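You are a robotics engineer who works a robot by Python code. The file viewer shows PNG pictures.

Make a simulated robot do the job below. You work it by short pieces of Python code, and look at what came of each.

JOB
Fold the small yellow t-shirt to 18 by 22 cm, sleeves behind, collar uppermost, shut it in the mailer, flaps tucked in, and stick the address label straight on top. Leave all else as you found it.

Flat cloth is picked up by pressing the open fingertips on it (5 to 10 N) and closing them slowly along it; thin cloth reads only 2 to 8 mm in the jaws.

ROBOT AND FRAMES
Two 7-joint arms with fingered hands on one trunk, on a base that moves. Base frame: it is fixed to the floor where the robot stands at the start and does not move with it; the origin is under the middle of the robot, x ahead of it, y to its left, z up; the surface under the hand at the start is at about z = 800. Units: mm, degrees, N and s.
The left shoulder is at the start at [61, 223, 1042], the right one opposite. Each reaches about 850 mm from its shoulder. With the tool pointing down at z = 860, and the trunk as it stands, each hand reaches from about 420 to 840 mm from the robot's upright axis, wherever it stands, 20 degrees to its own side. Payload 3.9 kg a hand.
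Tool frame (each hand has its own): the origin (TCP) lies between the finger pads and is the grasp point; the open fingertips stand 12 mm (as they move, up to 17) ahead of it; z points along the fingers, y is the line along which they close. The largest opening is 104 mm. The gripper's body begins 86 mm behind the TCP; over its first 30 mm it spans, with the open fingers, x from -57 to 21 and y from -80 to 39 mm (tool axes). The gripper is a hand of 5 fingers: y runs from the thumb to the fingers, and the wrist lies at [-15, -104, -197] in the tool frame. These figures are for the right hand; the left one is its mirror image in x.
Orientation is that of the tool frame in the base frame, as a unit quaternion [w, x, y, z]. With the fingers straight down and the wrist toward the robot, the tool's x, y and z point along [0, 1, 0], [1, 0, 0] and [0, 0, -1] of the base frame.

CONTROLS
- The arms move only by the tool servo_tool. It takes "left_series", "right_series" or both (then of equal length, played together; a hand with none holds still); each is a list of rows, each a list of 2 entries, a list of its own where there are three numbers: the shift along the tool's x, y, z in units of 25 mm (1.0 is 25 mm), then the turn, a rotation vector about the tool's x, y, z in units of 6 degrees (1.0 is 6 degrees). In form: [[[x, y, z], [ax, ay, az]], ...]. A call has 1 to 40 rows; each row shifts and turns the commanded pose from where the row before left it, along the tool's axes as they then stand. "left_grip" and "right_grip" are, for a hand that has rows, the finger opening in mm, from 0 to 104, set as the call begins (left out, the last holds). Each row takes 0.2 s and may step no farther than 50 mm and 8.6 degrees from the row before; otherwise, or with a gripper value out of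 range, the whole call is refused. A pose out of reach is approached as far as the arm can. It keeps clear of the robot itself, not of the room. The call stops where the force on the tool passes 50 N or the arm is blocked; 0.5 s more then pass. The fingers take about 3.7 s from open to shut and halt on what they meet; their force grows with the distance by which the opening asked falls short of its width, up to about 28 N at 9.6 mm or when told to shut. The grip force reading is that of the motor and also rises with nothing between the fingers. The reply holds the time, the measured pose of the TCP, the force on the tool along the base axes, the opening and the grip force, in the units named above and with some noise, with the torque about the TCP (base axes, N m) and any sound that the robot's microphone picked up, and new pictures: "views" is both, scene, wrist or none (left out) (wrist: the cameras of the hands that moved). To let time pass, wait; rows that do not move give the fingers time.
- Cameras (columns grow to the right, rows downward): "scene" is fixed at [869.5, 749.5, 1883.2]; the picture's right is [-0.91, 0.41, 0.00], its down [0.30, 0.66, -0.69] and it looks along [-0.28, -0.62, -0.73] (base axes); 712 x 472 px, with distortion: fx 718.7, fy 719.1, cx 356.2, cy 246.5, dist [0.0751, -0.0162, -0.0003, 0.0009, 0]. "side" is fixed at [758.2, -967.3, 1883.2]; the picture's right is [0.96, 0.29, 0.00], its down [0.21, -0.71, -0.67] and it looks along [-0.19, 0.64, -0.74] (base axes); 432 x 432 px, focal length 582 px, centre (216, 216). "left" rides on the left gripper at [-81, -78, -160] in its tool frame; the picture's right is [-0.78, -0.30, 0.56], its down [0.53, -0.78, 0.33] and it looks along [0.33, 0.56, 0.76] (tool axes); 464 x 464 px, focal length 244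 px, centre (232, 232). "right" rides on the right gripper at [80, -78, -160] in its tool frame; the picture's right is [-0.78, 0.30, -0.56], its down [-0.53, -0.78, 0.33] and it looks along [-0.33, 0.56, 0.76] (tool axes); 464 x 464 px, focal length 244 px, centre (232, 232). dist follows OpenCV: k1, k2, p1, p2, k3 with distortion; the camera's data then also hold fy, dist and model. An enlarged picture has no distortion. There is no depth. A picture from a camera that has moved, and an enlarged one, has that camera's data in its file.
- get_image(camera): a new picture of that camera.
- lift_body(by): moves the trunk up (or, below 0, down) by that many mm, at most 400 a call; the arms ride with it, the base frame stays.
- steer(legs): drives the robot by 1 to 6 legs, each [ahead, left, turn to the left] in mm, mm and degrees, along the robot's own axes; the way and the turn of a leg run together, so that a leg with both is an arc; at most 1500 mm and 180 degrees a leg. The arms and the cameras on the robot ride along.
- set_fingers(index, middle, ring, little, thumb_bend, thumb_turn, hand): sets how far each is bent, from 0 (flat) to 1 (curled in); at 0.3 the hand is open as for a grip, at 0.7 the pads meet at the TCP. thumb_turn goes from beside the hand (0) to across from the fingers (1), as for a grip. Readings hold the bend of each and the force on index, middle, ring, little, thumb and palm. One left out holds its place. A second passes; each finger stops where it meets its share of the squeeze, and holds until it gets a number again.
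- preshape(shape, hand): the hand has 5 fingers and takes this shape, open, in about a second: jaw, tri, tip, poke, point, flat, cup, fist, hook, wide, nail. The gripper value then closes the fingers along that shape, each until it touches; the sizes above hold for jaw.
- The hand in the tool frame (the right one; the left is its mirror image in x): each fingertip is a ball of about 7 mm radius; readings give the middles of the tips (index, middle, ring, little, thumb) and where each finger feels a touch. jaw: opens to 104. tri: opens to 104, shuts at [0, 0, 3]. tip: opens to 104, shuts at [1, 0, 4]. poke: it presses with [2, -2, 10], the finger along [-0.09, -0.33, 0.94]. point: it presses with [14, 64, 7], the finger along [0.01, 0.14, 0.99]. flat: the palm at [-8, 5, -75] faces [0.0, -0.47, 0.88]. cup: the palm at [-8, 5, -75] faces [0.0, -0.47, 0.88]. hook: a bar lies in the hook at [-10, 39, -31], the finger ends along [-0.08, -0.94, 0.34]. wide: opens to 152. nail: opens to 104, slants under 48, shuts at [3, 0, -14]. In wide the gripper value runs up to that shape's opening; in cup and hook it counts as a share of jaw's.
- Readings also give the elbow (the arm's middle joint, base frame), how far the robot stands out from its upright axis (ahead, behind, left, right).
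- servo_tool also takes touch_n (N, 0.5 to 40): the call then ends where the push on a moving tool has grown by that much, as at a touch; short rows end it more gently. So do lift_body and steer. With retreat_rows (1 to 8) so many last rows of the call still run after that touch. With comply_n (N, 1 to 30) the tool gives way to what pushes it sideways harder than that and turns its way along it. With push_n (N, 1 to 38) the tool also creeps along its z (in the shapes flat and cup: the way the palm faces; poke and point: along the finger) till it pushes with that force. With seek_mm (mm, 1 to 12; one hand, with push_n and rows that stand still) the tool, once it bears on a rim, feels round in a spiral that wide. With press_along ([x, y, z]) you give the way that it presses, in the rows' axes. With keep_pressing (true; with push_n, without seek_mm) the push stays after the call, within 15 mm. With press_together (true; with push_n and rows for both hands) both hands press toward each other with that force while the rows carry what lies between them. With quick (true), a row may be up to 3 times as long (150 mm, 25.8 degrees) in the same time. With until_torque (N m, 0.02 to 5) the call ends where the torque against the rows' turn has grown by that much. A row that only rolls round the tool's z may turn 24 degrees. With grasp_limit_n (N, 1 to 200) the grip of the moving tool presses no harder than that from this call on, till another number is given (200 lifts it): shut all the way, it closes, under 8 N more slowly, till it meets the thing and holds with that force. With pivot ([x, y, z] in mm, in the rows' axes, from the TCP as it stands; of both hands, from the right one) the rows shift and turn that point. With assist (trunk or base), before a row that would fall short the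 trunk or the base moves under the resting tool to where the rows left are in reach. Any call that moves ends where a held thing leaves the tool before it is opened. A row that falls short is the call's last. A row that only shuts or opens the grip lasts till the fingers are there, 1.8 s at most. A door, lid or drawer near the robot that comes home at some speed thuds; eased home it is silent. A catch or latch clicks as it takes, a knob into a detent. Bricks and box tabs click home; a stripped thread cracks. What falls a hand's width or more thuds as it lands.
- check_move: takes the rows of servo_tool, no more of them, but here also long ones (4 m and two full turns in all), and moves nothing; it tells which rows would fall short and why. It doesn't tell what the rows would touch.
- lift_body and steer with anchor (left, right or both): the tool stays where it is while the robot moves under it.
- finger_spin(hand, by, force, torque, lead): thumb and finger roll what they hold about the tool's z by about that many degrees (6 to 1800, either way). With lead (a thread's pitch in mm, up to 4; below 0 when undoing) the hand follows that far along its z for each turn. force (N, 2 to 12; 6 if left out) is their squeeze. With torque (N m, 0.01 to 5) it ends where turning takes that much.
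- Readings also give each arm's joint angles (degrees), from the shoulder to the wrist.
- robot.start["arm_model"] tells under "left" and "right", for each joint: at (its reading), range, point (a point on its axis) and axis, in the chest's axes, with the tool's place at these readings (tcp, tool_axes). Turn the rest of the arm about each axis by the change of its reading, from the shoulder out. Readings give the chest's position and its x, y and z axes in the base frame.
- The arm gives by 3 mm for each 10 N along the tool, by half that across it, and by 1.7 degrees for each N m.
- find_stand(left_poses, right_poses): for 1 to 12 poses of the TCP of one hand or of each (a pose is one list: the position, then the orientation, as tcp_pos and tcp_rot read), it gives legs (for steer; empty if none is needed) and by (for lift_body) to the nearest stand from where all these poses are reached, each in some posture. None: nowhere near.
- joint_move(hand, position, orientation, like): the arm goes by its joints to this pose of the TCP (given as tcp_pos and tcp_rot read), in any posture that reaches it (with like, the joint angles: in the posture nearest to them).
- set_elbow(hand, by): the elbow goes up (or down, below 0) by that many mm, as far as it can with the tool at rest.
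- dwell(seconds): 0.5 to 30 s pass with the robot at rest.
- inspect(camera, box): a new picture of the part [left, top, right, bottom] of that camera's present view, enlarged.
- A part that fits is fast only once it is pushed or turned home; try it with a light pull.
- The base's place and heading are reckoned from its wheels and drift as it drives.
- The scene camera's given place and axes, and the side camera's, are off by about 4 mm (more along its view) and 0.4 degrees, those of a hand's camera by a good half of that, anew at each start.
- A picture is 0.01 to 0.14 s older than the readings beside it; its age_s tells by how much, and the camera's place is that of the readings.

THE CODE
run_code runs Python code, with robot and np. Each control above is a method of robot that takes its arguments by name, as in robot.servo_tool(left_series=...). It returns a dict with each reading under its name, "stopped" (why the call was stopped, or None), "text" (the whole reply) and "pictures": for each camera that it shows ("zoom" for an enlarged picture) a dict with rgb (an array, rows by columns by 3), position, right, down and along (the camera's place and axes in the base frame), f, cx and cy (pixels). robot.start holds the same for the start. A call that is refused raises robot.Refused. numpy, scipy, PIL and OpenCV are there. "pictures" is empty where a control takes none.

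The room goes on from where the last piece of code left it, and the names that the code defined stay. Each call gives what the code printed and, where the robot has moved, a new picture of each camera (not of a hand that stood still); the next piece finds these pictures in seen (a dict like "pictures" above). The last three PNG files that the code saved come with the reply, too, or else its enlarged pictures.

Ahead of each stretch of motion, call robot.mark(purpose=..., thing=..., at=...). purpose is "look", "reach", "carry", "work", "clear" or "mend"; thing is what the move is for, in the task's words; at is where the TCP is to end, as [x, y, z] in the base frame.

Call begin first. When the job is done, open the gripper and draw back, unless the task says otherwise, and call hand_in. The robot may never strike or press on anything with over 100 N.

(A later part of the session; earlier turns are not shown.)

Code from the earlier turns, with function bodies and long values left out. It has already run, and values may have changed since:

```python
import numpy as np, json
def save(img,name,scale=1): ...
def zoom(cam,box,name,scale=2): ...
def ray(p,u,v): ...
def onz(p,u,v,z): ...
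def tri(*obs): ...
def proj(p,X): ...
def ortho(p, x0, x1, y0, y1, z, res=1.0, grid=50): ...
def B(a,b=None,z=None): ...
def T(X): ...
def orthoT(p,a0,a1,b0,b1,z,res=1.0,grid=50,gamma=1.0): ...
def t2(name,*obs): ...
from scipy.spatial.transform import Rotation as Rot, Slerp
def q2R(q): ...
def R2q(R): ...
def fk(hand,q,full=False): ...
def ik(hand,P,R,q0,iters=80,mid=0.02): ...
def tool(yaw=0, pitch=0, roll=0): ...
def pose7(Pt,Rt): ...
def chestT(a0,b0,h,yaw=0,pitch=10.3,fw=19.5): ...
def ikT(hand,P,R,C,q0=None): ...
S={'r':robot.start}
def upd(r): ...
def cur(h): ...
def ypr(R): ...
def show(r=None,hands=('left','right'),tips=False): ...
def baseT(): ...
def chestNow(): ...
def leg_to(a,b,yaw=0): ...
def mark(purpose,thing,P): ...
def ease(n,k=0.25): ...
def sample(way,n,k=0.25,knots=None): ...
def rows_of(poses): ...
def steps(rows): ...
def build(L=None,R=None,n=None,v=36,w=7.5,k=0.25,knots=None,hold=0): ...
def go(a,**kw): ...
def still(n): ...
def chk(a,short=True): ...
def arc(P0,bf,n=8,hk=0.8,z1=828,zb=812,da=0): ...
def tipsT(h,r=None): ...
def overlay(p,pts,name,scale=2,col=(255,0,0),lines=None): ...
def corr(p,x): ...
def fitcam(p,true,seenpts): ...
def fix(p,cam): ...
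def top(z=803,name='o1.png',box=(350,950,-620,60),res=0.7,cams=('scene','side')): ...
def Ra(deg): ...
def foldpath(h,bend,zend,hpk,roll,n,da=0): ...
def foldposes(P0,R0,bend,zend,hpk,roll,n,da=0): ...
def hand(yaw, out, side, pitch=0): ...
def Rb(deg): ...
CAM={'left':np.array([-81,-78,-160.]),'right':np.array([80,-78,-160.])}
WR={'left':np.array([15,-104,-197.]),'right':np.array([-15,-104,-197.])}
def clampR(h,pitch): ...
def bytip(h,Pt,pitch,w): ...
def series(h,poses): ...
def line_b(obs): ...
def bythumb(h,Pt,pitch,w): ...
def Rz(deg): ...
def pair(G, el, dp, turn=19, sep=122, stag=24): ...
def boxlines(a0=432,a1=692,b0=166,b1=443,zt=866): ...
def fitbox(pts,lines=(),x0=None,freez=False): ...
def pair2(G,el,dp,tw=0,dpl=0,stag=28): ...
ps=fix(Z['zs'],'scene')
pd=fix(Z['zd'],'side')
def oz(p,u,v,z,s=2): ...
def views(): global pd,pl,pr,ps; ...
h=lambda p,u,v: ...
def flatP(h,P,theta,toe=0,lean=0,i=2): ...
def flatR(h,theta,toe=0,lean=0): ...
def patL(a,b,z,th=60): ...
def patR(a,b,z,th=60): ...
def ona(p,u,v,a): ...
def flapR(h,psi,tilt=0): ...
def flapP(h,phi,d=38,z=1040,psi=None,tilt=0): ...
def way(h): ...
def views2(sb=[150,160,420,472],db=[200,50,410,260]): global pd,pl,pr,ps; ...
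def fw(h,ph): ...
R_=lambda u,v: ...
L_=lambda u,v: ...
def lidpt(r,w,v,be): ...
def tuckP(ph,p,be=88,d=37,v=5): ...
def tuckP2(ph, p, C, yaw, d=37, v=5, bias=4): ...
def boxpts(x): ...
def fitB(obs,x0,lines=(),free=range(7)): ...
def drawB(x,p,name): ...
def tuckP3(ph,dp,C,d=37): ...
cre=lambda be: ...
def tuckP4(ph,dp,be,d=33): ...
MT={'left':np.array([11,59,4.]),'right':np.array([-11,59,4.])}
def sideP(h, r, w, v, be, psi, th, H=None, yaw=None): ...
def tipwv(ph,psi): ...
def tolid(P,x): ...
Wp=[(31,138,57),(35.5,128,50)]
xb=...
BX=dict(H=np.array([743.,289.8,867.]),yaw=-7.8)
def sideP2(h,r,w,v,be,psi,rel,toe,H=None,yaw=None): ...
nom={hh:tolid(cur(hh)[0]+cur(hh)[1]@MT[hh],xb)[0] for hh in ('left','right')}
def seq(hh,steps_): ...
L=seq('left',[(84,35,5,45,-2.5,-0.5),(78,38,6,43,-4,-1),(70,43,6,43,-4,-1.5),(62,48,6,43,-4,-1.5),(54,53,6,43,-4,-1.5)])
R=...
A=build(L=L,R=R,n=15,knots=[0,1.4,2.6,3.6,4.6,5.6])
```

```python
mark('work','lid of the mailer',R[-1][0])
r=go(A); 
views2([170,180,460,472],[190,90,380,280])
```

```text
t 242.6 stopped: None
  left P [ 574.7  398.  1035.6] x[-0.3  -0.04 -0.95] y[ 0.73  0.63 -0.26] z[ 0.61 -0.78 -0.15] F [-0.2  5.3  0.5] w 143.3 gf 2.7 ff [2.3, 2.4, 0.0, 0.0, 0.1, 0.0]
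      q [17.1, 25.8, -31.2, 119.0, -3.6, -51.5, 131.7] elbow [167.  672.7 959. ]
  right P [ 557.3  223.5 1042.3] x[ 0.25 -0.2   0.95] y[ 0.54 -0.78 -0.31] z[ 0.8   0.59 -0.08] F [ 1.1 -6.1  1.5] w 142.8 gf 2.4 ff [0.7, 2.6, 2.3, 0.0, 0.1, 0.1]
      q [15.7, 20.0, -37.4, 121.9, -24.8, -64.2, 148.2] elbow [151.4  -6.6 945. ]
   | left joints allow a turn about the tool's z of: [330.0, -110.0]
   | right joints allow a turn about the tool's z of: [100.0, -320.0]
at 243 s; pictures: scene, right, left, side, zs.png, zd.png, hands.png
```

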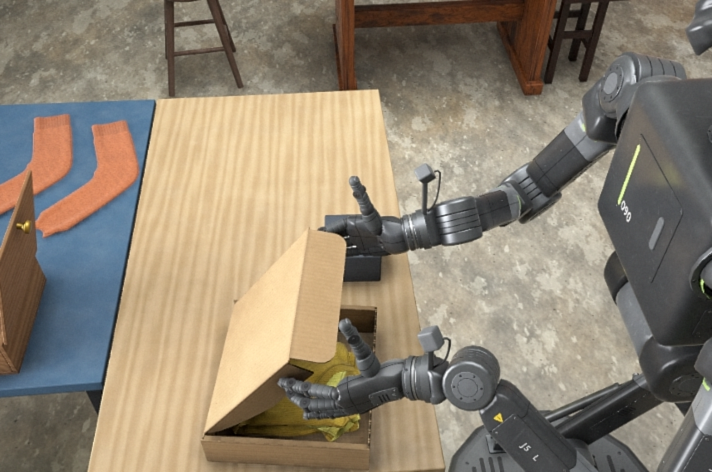

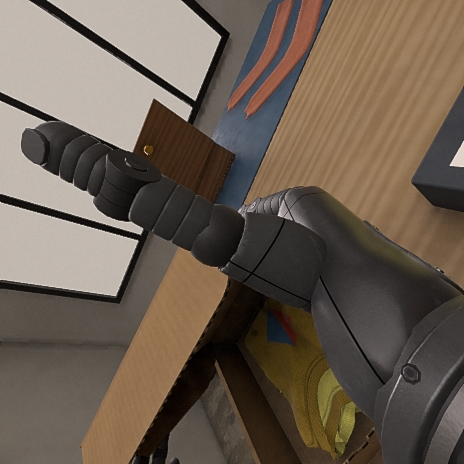

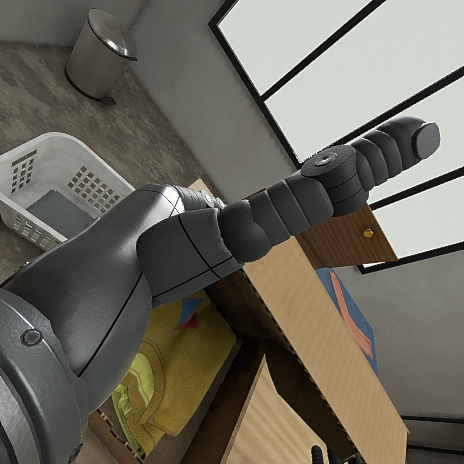

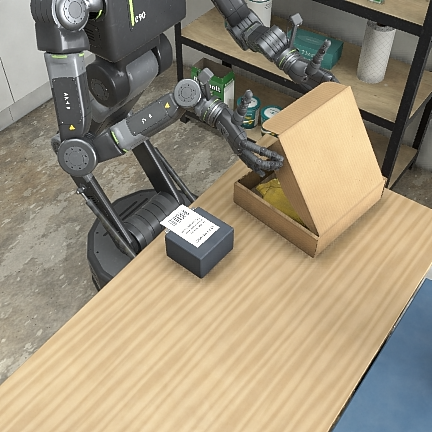

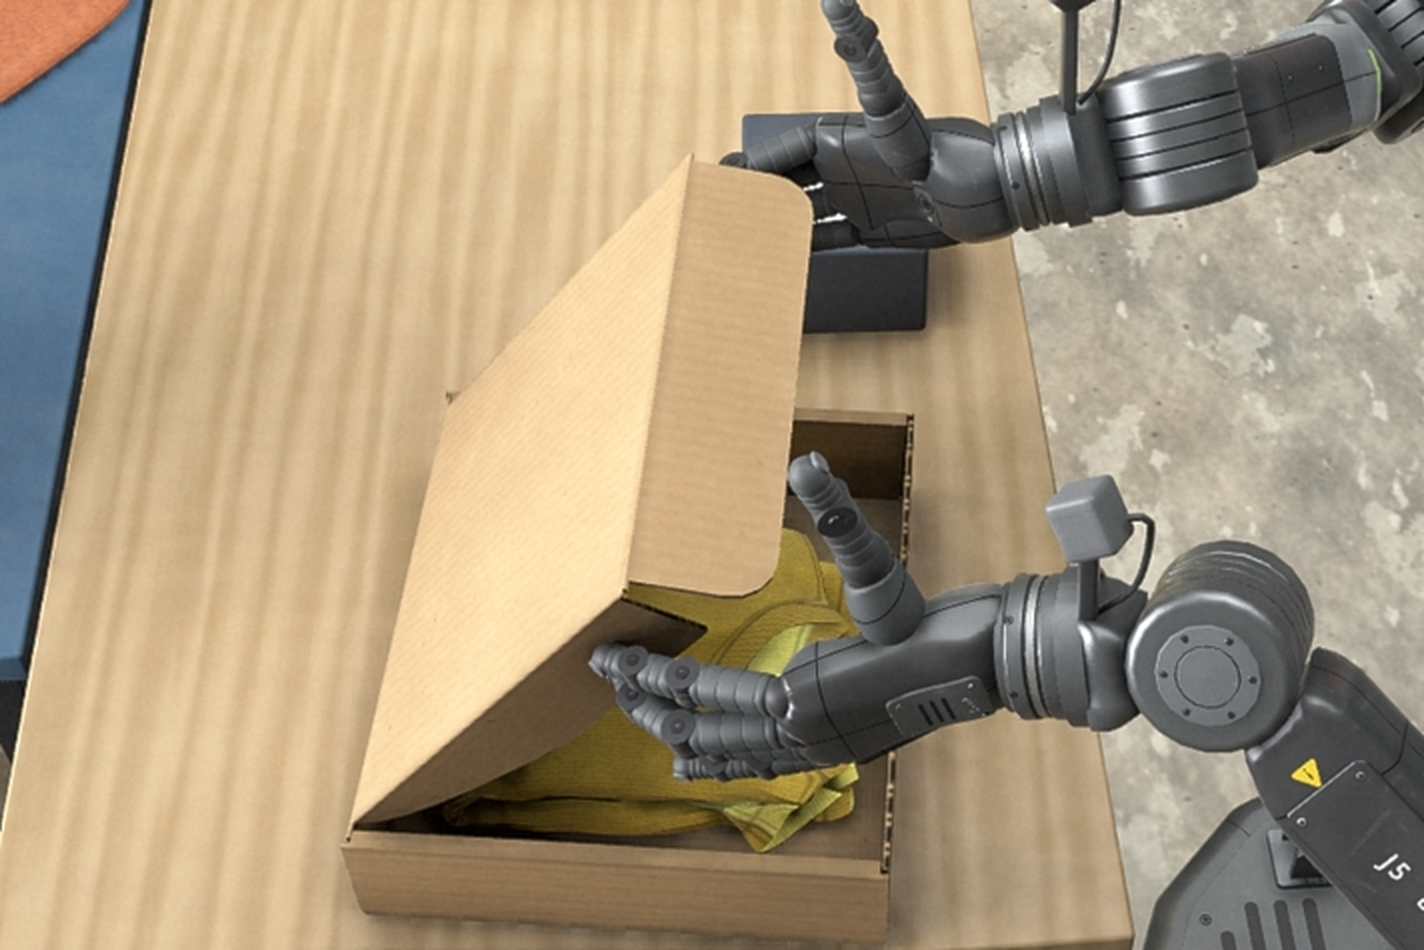

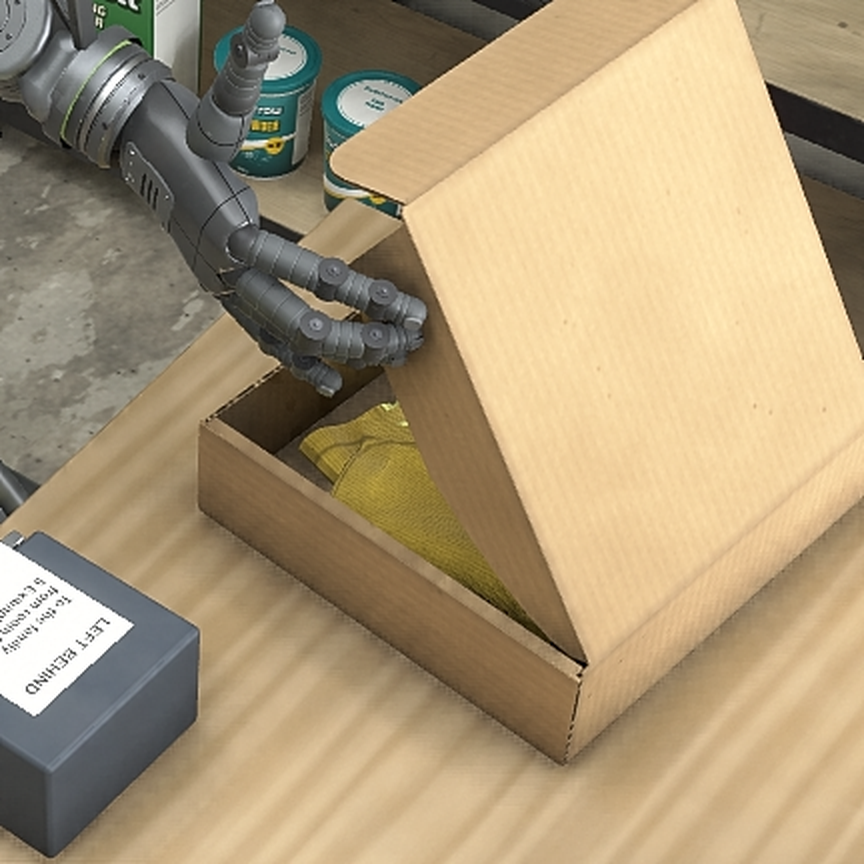

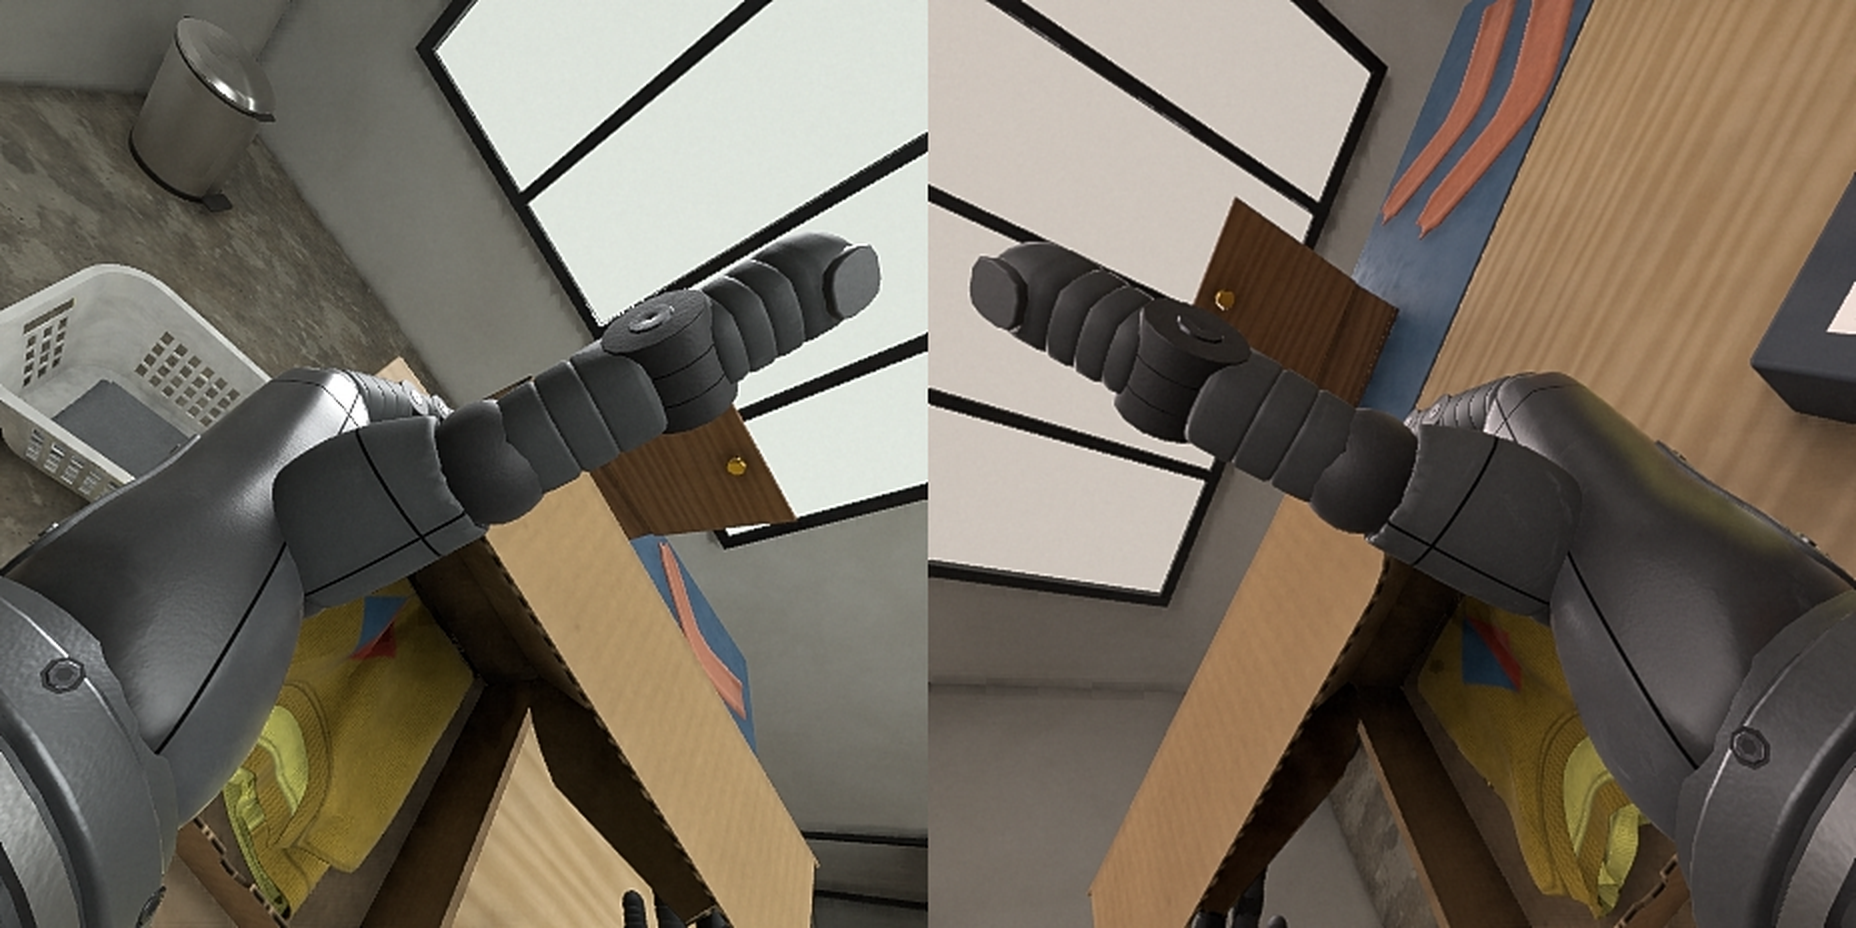

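```python
xb=fitB([(ps,'BLr',341,845),(ps,'BLb',364,913),(ps,'LCL',625,596),(ps,'FTL',706,628),(ps,'LCR',693,155),(ps,'FLr',888,874),(ps,'FRr',914,416),(ps,'BRr',447,392),(pd,'FRr',200,424),(pd,'FRb',200,509),(pd,'BRb',564,765),(pd,'BRr',580,675),(pd,'LCR',405,208)],[743,290,-8,54,65,95,95],lines=[(ps,'TL','TR',782,530),(ps,'TL','TR',808,260),(pd,'TL','TR',400,97),(pd,'FTR','FBR',410,420)])
print(tolid(tipsT('left'),xb),tolid(tipsT('right'),xb))
drawB(xb,ps,'o1.png'); drawB(xb,pd,'o2.png')
```

```text
Ha,Hb,yaw,beta,tuck,flapL,flapR [742.2, 290.6, -8.0, 54.9, 62.6, 108.9, 90.9] res [1, 3, -1, 2, 0, -6, 1, 0, -2, 0, 0, 5, -1, 2, -1, 4, 1, -1, -2, -1, -1, 0, 0, 7, -4, 1, 0, -1, 0, 0]
[[208.6  21.8 128.7]
 [198.6  34.8 124.8]
 [190.3  48.7 123.6]
 [186.6  77.1 150. ]
 [367.8  16.6 126.5]] [[ 208.9   13.8 -132.1]
 [ 196.8   25.4 -131.7]
 [ 188.5   40.9 -131.7]
 [ 184.2   70.4 -152. ]
 [ 366.3   10.4 -145.6]]
at 243 s; pictures: o1.png, o2.png
```

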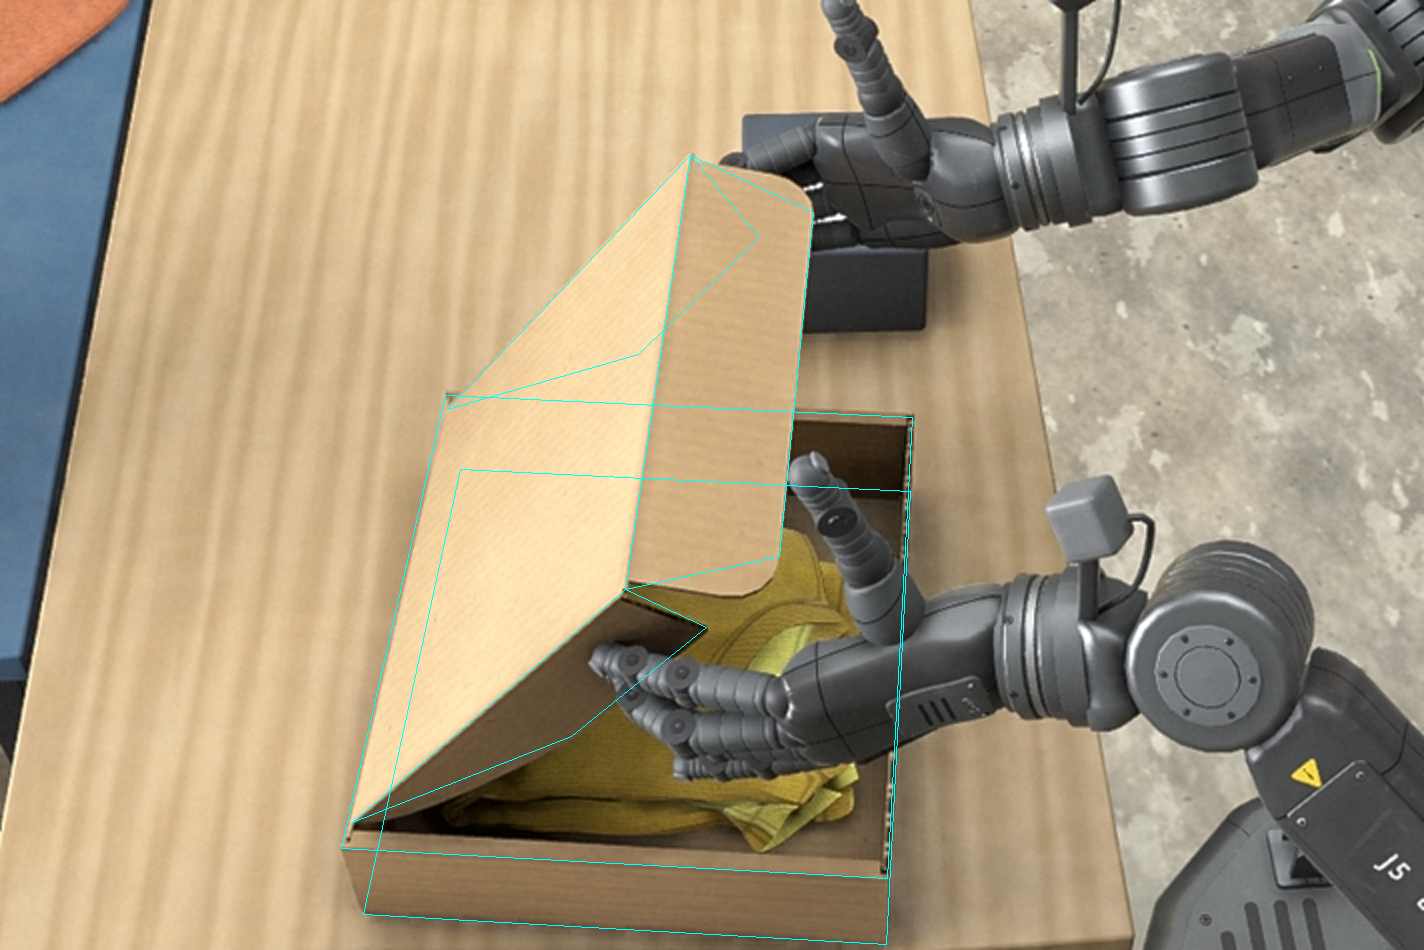

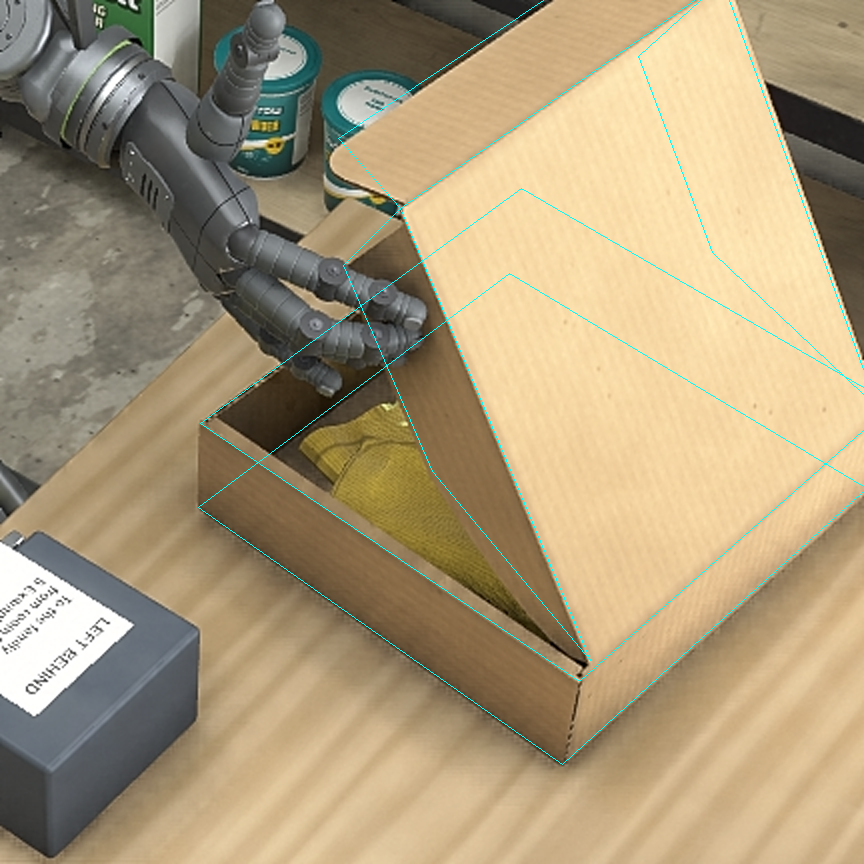

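```python
BX=dict(H=np.array([742.2,290.6,867.]),yaw=-8.0)
nom={hh:tolid(cur(hh)[0]+cur(hh)[1]@MT[hh],xb)[0] for hh in ('left','right')}; print(nom)
def seq2(hh,steps_):
    r_,w_,v_=nom[hh]; toe,psi=(6,43) if hh=='left' else (12,38); out=[]
    for be,rel,s,dv in steps_:
        H=BX['H']+(np.array([700,296,867.])-BX['H'])*s
        out.append(sideP2(hh,r_,w_,abs(v_)+dv,be,psi,rel,toe,H=H,yaw=-8*(1-s)))
    return out
st=[(48,58,0.04,-0.5),(41,63,0.2,-1),(34,68,0.5,-1),(28,72,0.8,-1),(22,76,1,-1)]
L=seq2('left',st); R=seq2('right',st)
A=build(L=L,R=R,n=16,knots=[0,1,2.1,3.3,4.5,5.5]); chk(A)
for hh,W_ in (('left',L),('right',R)):
    P_,R__=W_[-1]; print((np.array(S['r'][hh+'_fingertips'])@R__.T+P_).round(),(P_+R__@WR[hh]).round(),(P_+R__@np.array([50 if hh=='left' else -50,39,-86])).round())
```

```text
{'left': array([198.8,  35.2, 122.1]), 'right': array([ 198. ,   26.8, -128.8])}
{'left_series': (16, array([14.,  1.])), 'right_series': (16, array([12.3,  1.4]))} every row is in reach
[[ 505.  424.  925.]
 [ 503.  420.  909.]
 [ 499.  418.  893.]
 [ 482.  445.  870.]
 [ 398.  428. 1043.]] [247. 446. 937.] [420. 463. 876.]
[[ 508.  164.  933.]
 [ 508.  165.  916.]
 [ 503.  166.  900.]
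 [ 486.  145.  875.]
 [ 402.  138. 1047.]] [252. 125. 938.] [426. 122. 877.]
at 243 s; pictures: scene, side
```

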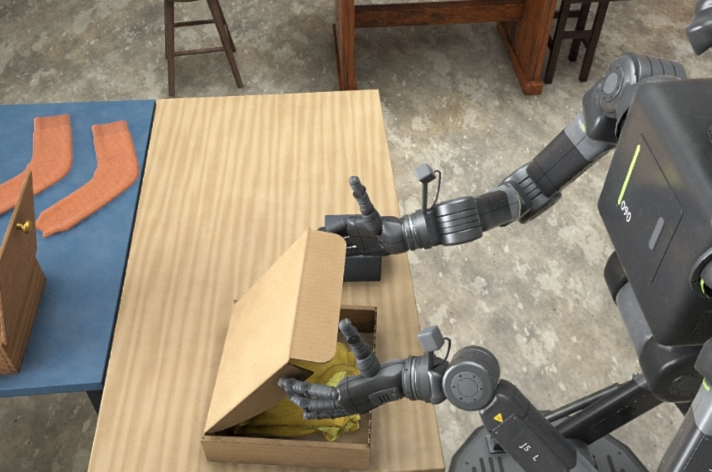

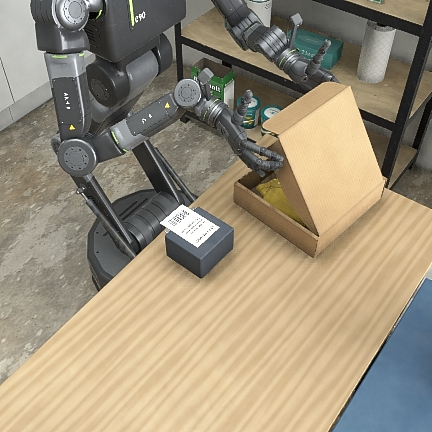

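```python
mark('work','lid of the mailer',R[-1][0])
r=go(A); 
views2([200,200,490,472],[170,100,360,290])
```

```text
t 246.3 stopped: None
  left P [458.6 380.9 931.6] x[-0.14 -0.1  -0.99] y[ 0.7   0.69 -0.17] z[ 0.7  -0.71 -0.03] F [0.3 5.9 3.1] w 144.2 gf 4.0 ff [2.6, 0.8, 0.0, 4.2, 0.1, 0.0]
      q [-19.6, 6.0, -22.1, 116.5, -50.6, -19.5, 145.4] elbow [-30.3 568.9 928. ]
  right P [461.5 202.  941.4] x[ 0.13 -0.21  0.97] y[ 0.73 -0.64 -0.23] z[0.67 0.74 0.07] F [ 0.1 -4.3  1.8] w 142.6 gf 1.3 ff [0.0, 2.5, 1.4, 0.0, 0.0, 0.1]
      q [-18.4, 15.0, -17.7, 117.0, -36.9, -13.4, 148.0] elbow [-29.9  17.8 935. ]
   | left joints allow a turn about the tool's z of: [10.0, -130.0]
   | right joints allow a turn about the tool's z of: [190.0, -20.0]
at 246 s; pictures: scene, right, left, side, zs.png, zd.png, hands.png
```

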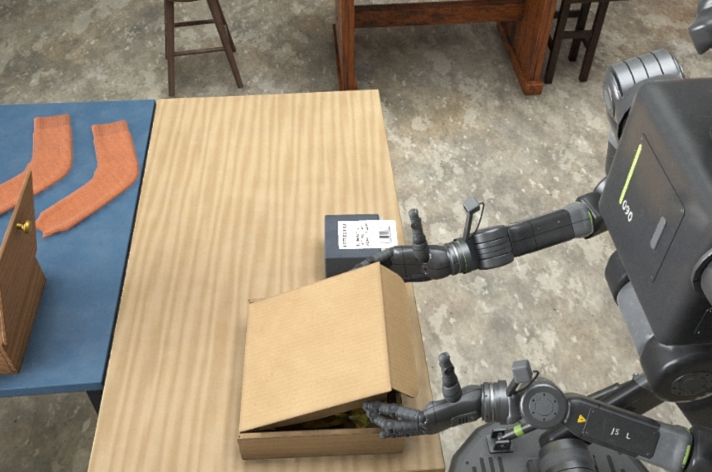

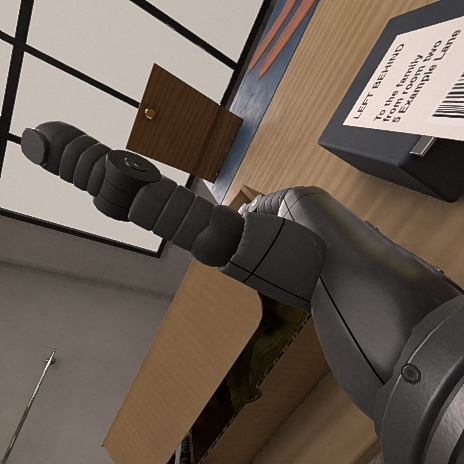

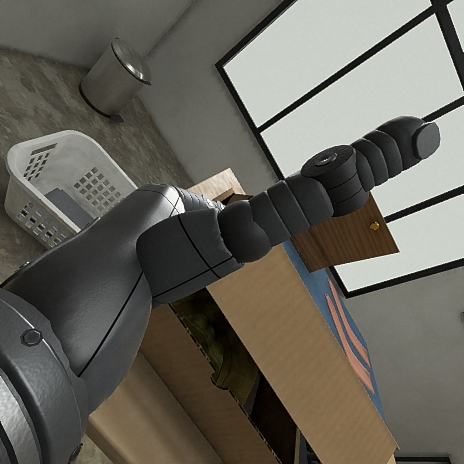

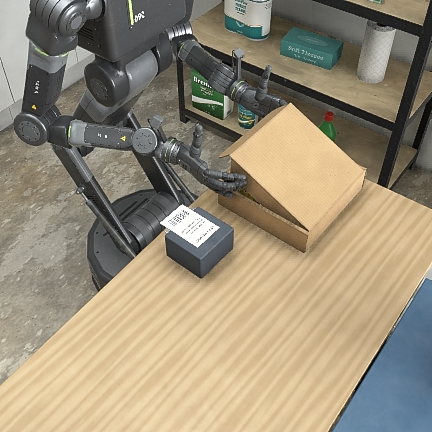

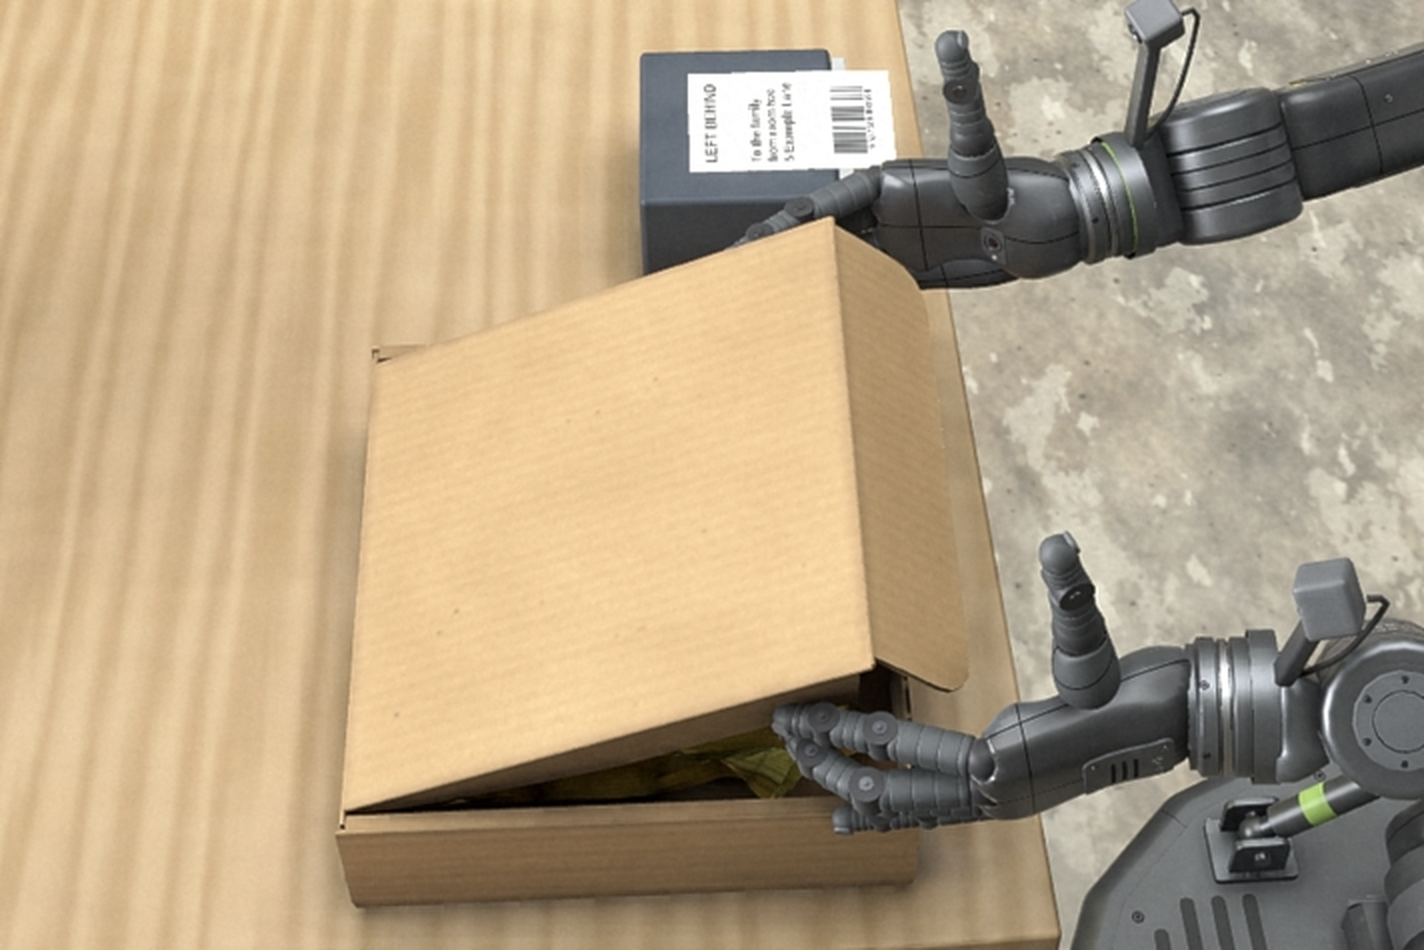

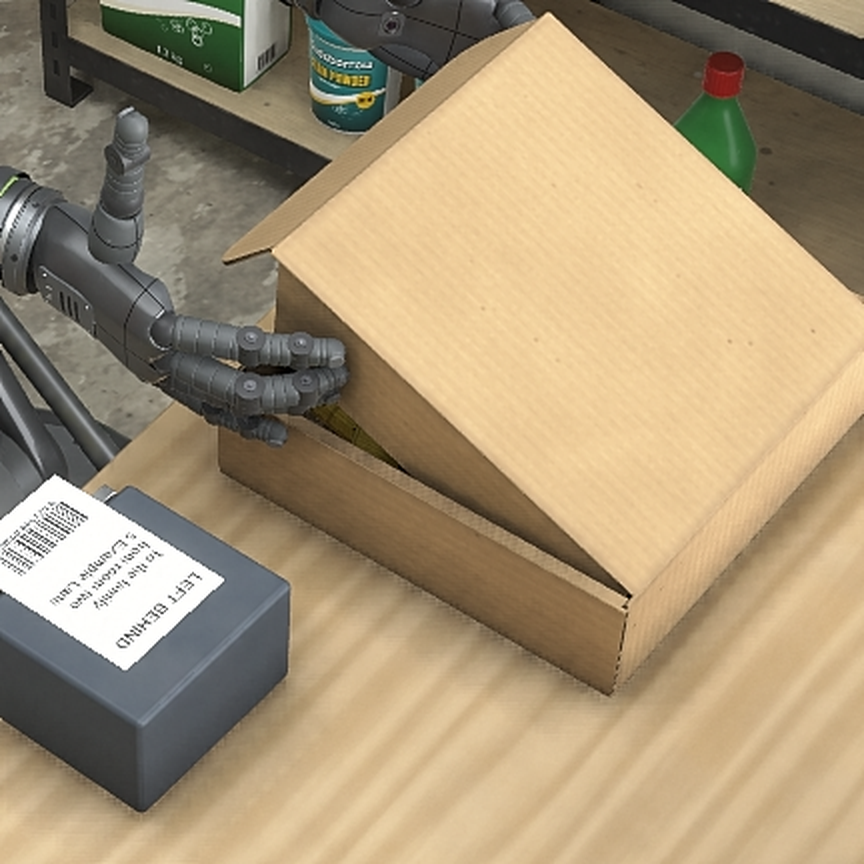

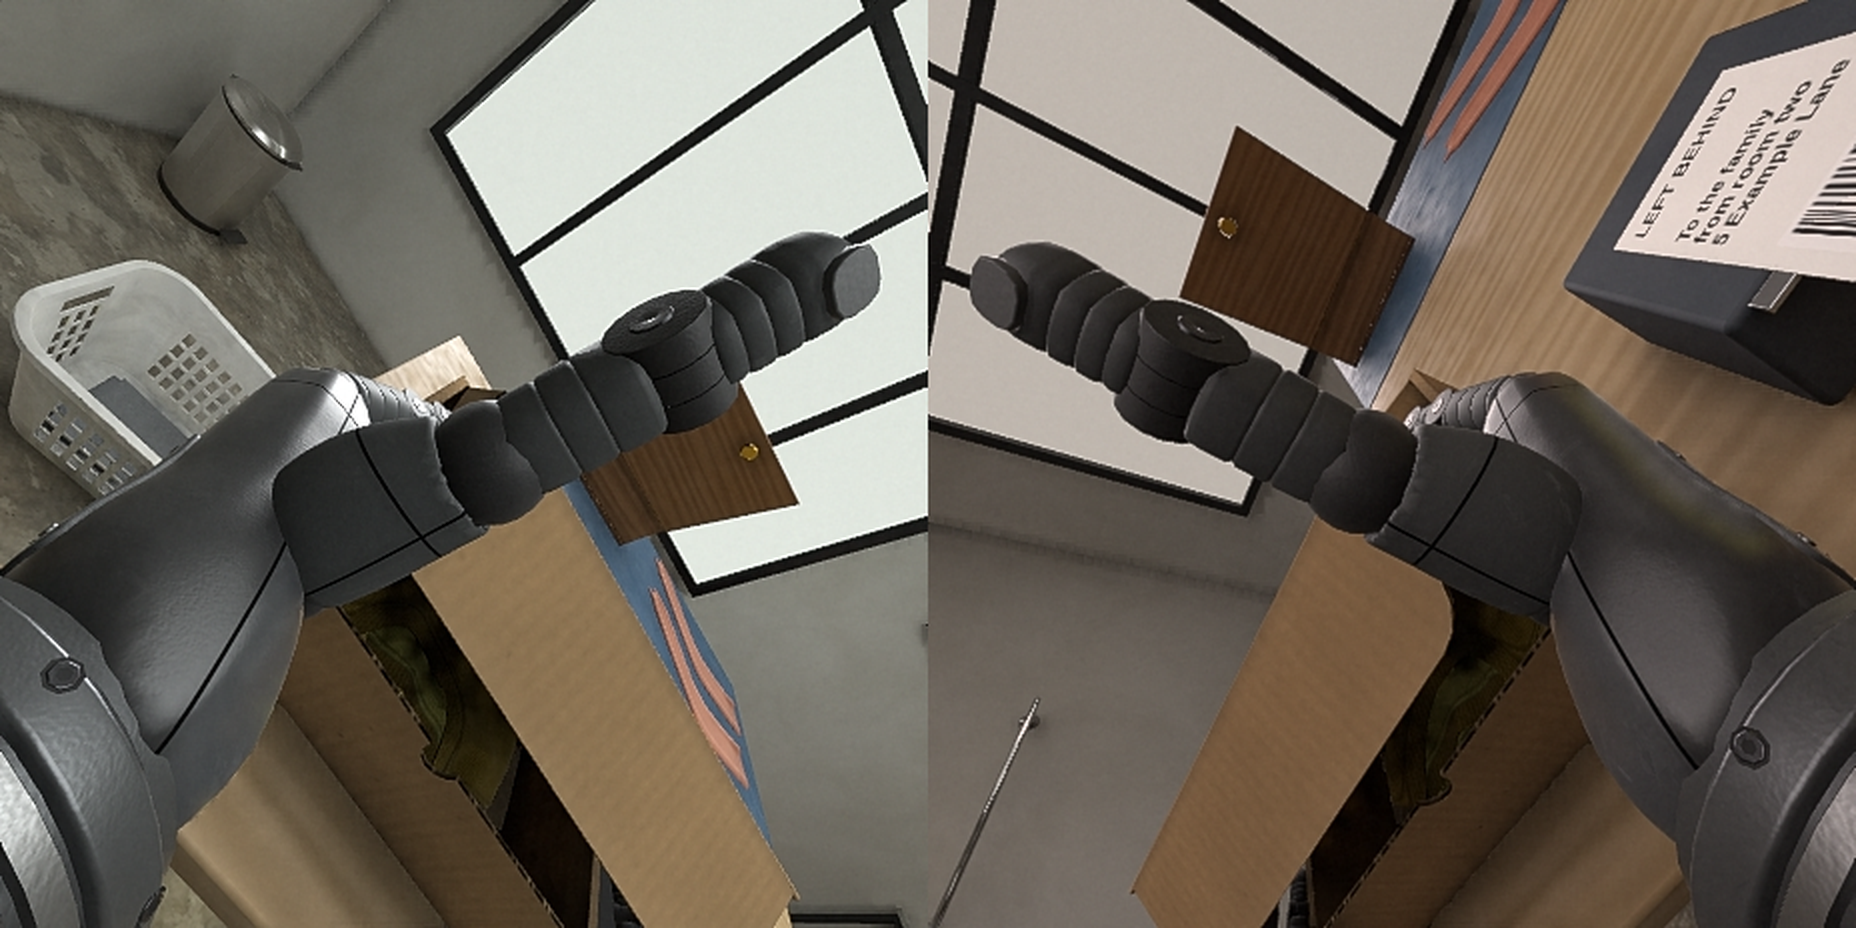

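```python
show(tips=True)
print(tipsT('left').round(1)); print(tipsT('right').round(1))
print(CAM,WR)
views2([200,200,490,472],[170,100,360,290])
```

```text
t 246.3 stopped: None
  left P [458.6 380.9 931.6] x[-0.14 -0.1  -0.99] y[ 0.7   0.69 -0.17] z[ 0.7  -0.71 -0.03] F [0.3 5.9 3.1] w 144.2 gf 4.0 ff [2.6, 0.8, 0.0, 4.2, 0.1, 0.0]
      q [-19.6, 6.0, -22.1, 116.5, -50.6, -19.5, 145.4] elbow [-30.3 568.9 928. ]
      tips [[-6.0, 63.4, 1.2], [11.4, 60.7, 4.6], [26.7, 59.9, 0.9], [49.9, 68.9, -28.0], [-107.9, -28.8, -80.2]]
  right P [461.5 202.  941.4] x[ 0.13 -0.21  0.97] y[ 0.73 -0.64 -0.23] z[0.67 0.74 0.07] F [ 0.1 -4.3  1.8] w 142.6 gf 1.3 ff [0.0, 2.5, 1.4, 0.0, 0.0, 0.1]
      q [-18.4, 15.0, -17.7, 117.0, -36.9, -13.4, 148.0] elbow [-29.9  17.8 935. ]
      tips [[5.8, 57.7, 3.1], [-11.2, 61.6, 3.4], [-27.7, 61.4, -0.1], [-49.2, 68.5, -28.9], [108.6, -28.1, -79.5]]
   | left joints allow a turn about the tool's z of: [10.0, -130.0]
   | right joints allow a turn about the tool's z of: [190.0, -20.0]
[[ 504.7  424.6  927. ]
 [ 502.8  418.6  910.2]
 [ 497.5  419.3  895.4]
 [ 480.4  443.9  871.8]
 [ 397.1  428.6 1045. ]]
[[ 506.7  166.3  933.8]
 [ 507.5  167.5  916.4]
 [ 502.9  168.4  900.2]
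 [ 486.1  147.   875.7]
 [ 401.9  138.7 1047.9]]
{'left': array([ -81.,  -78., -160.]), 'right': array([  80.,  -78., -160.])} {'left': array([  15., -104., -197.]), 'right': array([ -15., -104., -197.])}
at 246 s; pictures: zs.png, zd.png, hands.png
```

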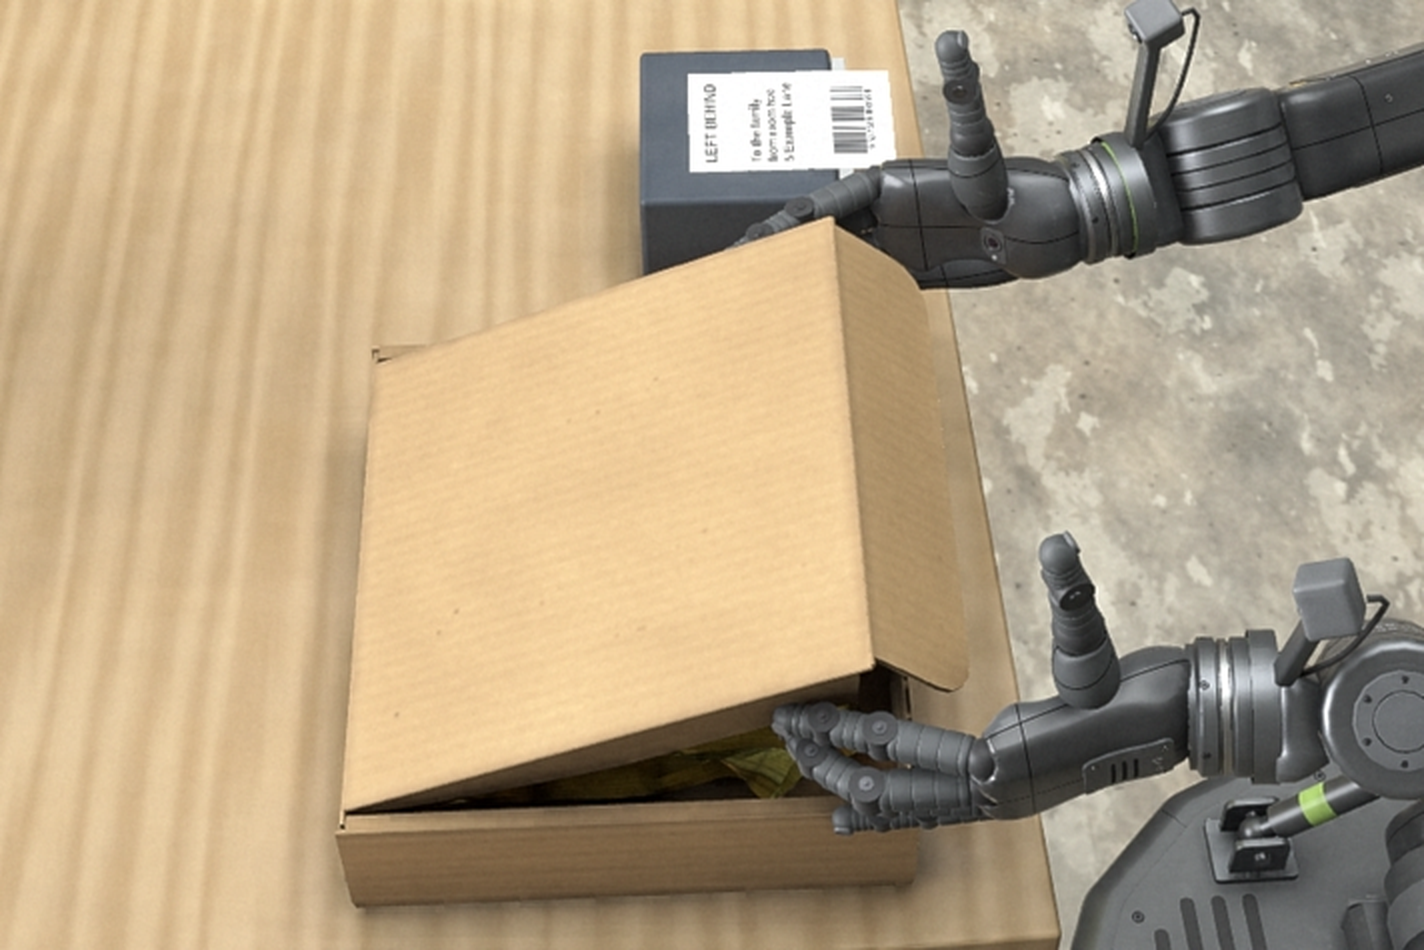

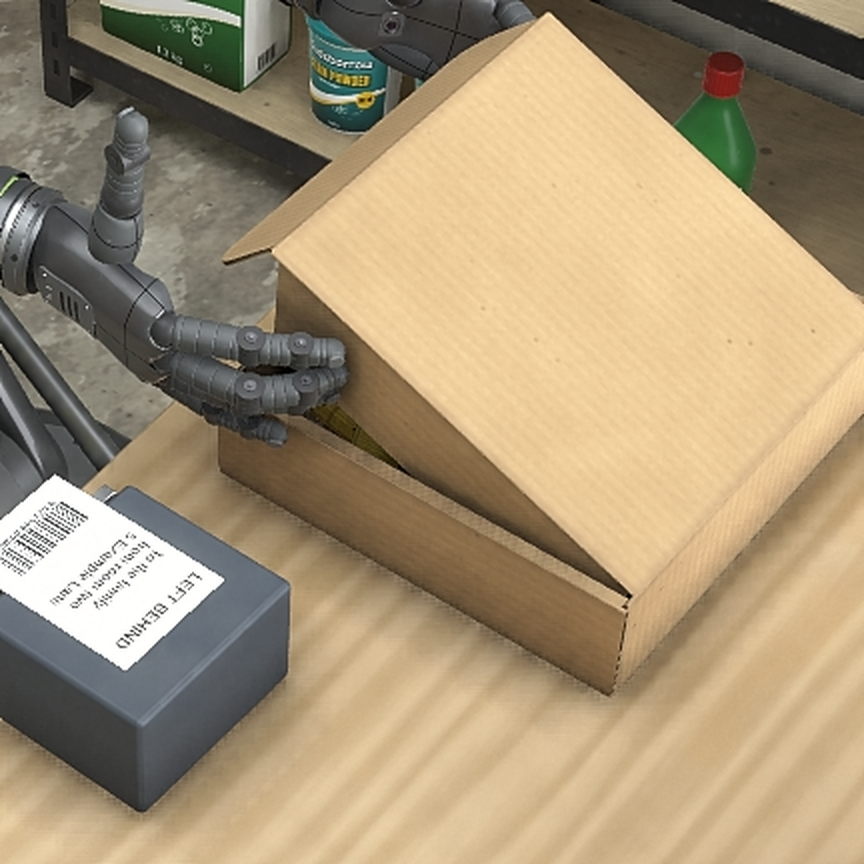

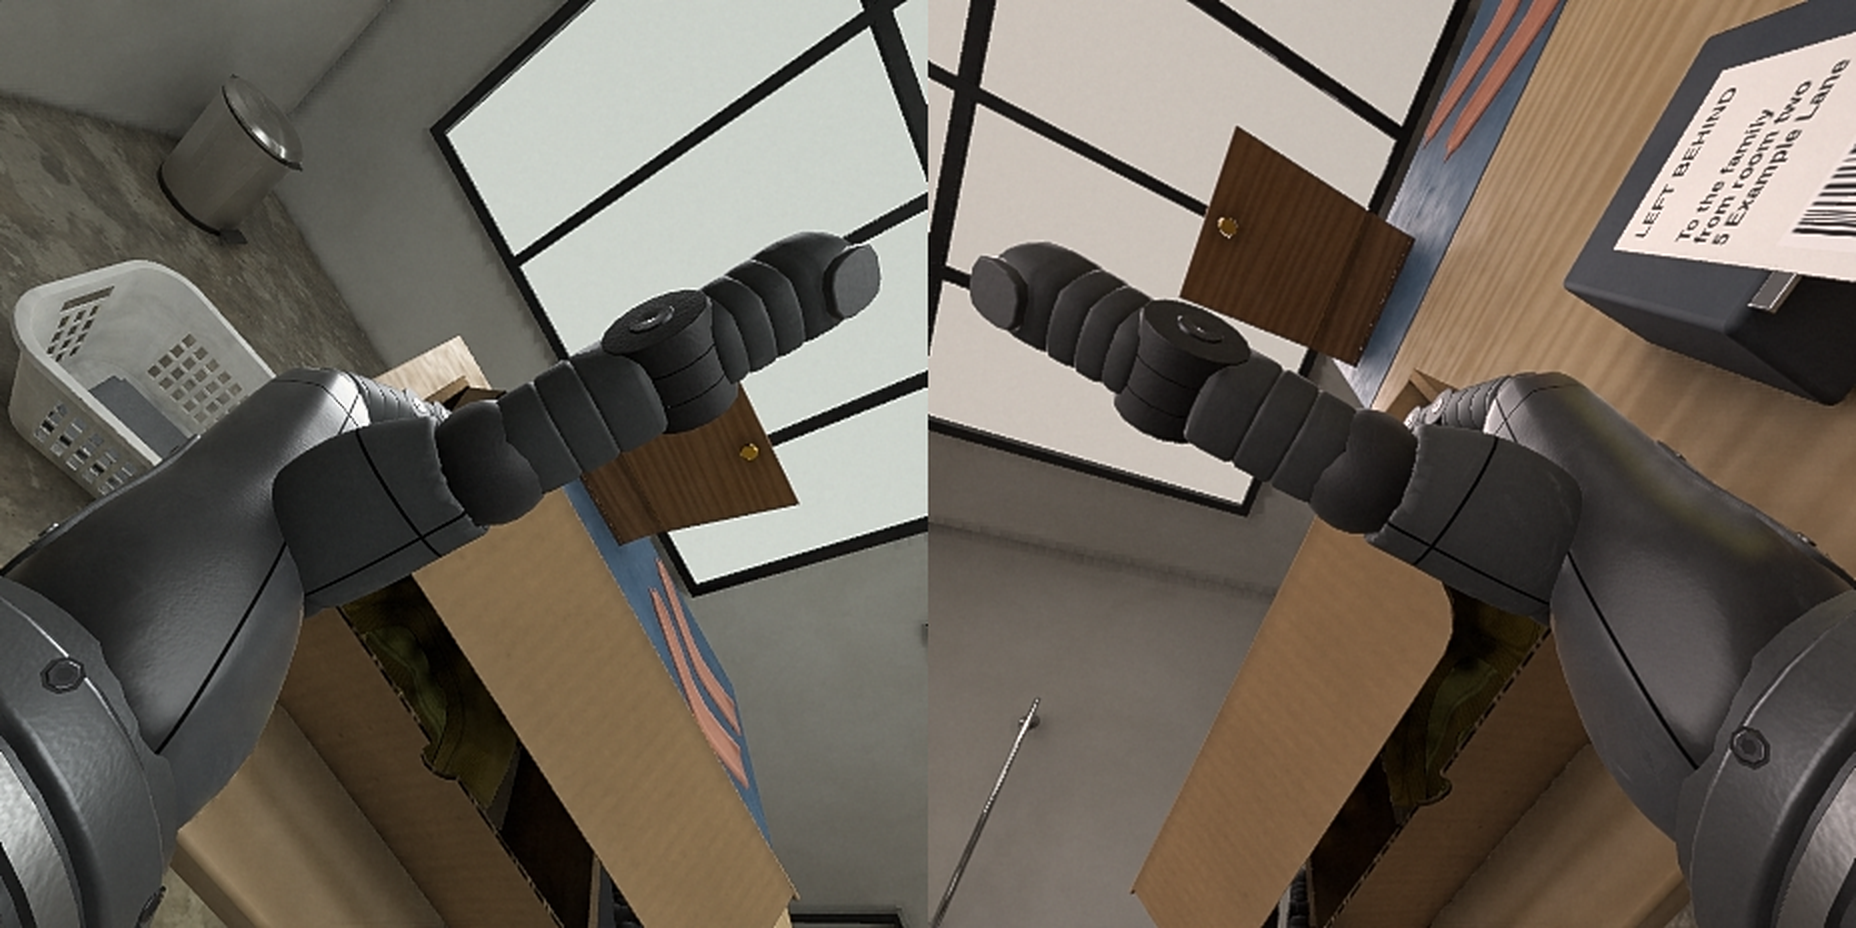

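```python
def o(p,nm,u,v): return (p,nm,u,v)
obs=[o(ps,'BLr',336,832),o(ps,'BLb',358,906),o(ps,'BRr',373,348),o(ps,'FLb',912,881),o(ps,'LCL',872,665),o(ps,'LCR',832,217),
     o(pd,'BRr',626,608),o(pd,'BRb',612,694),o(pd,'FRb',220,470),o(pd,'LCR',276,252),o(pd,'LCL',547,14)]
xb=fitB(obs,[700,296,0,22,63,95,95],lines=[(ps,'TL','TR',955,560),(ps,'TL','TR',935,380)],free=[0,1,2,3,4])
drawB(xb,ps,'o1.png'); drawB(xb,pd,'o2.png')
print(tolid(tipsT('left'),xb)); print(tolid(tipsT('right'),xb))
```

```text
Ha,Hb,yaw,beta,tuck,flapL,flapR [701.6, 291.2, -1.8, 23.8, 66.2, 95.0, 95.0] res [0, 4, -5, 1, -1, 3, 1, 2, 0, -1, -1, 1, -1, 5, -1, 2, -1, 0, -6, -2, -2, -2, -1, 1]
[[208.1  26.1 127.3]
 [202.9  42.2 121.2]
 [201.7  57.9 121.7]
 [208.6  86.6 145.8]
 [354.2 -38.4 127.9]]
[[ 201.7   15.9 -130.9]
 [ 193.9   31.5 -129.6]
 [ 191.7   48.2 -128.8]
 [ 196.6   77.1 -150.8]
 [ 342.7  -46.7 -161.7]]
at 246 s; pictures: o1.png, o2.png
```

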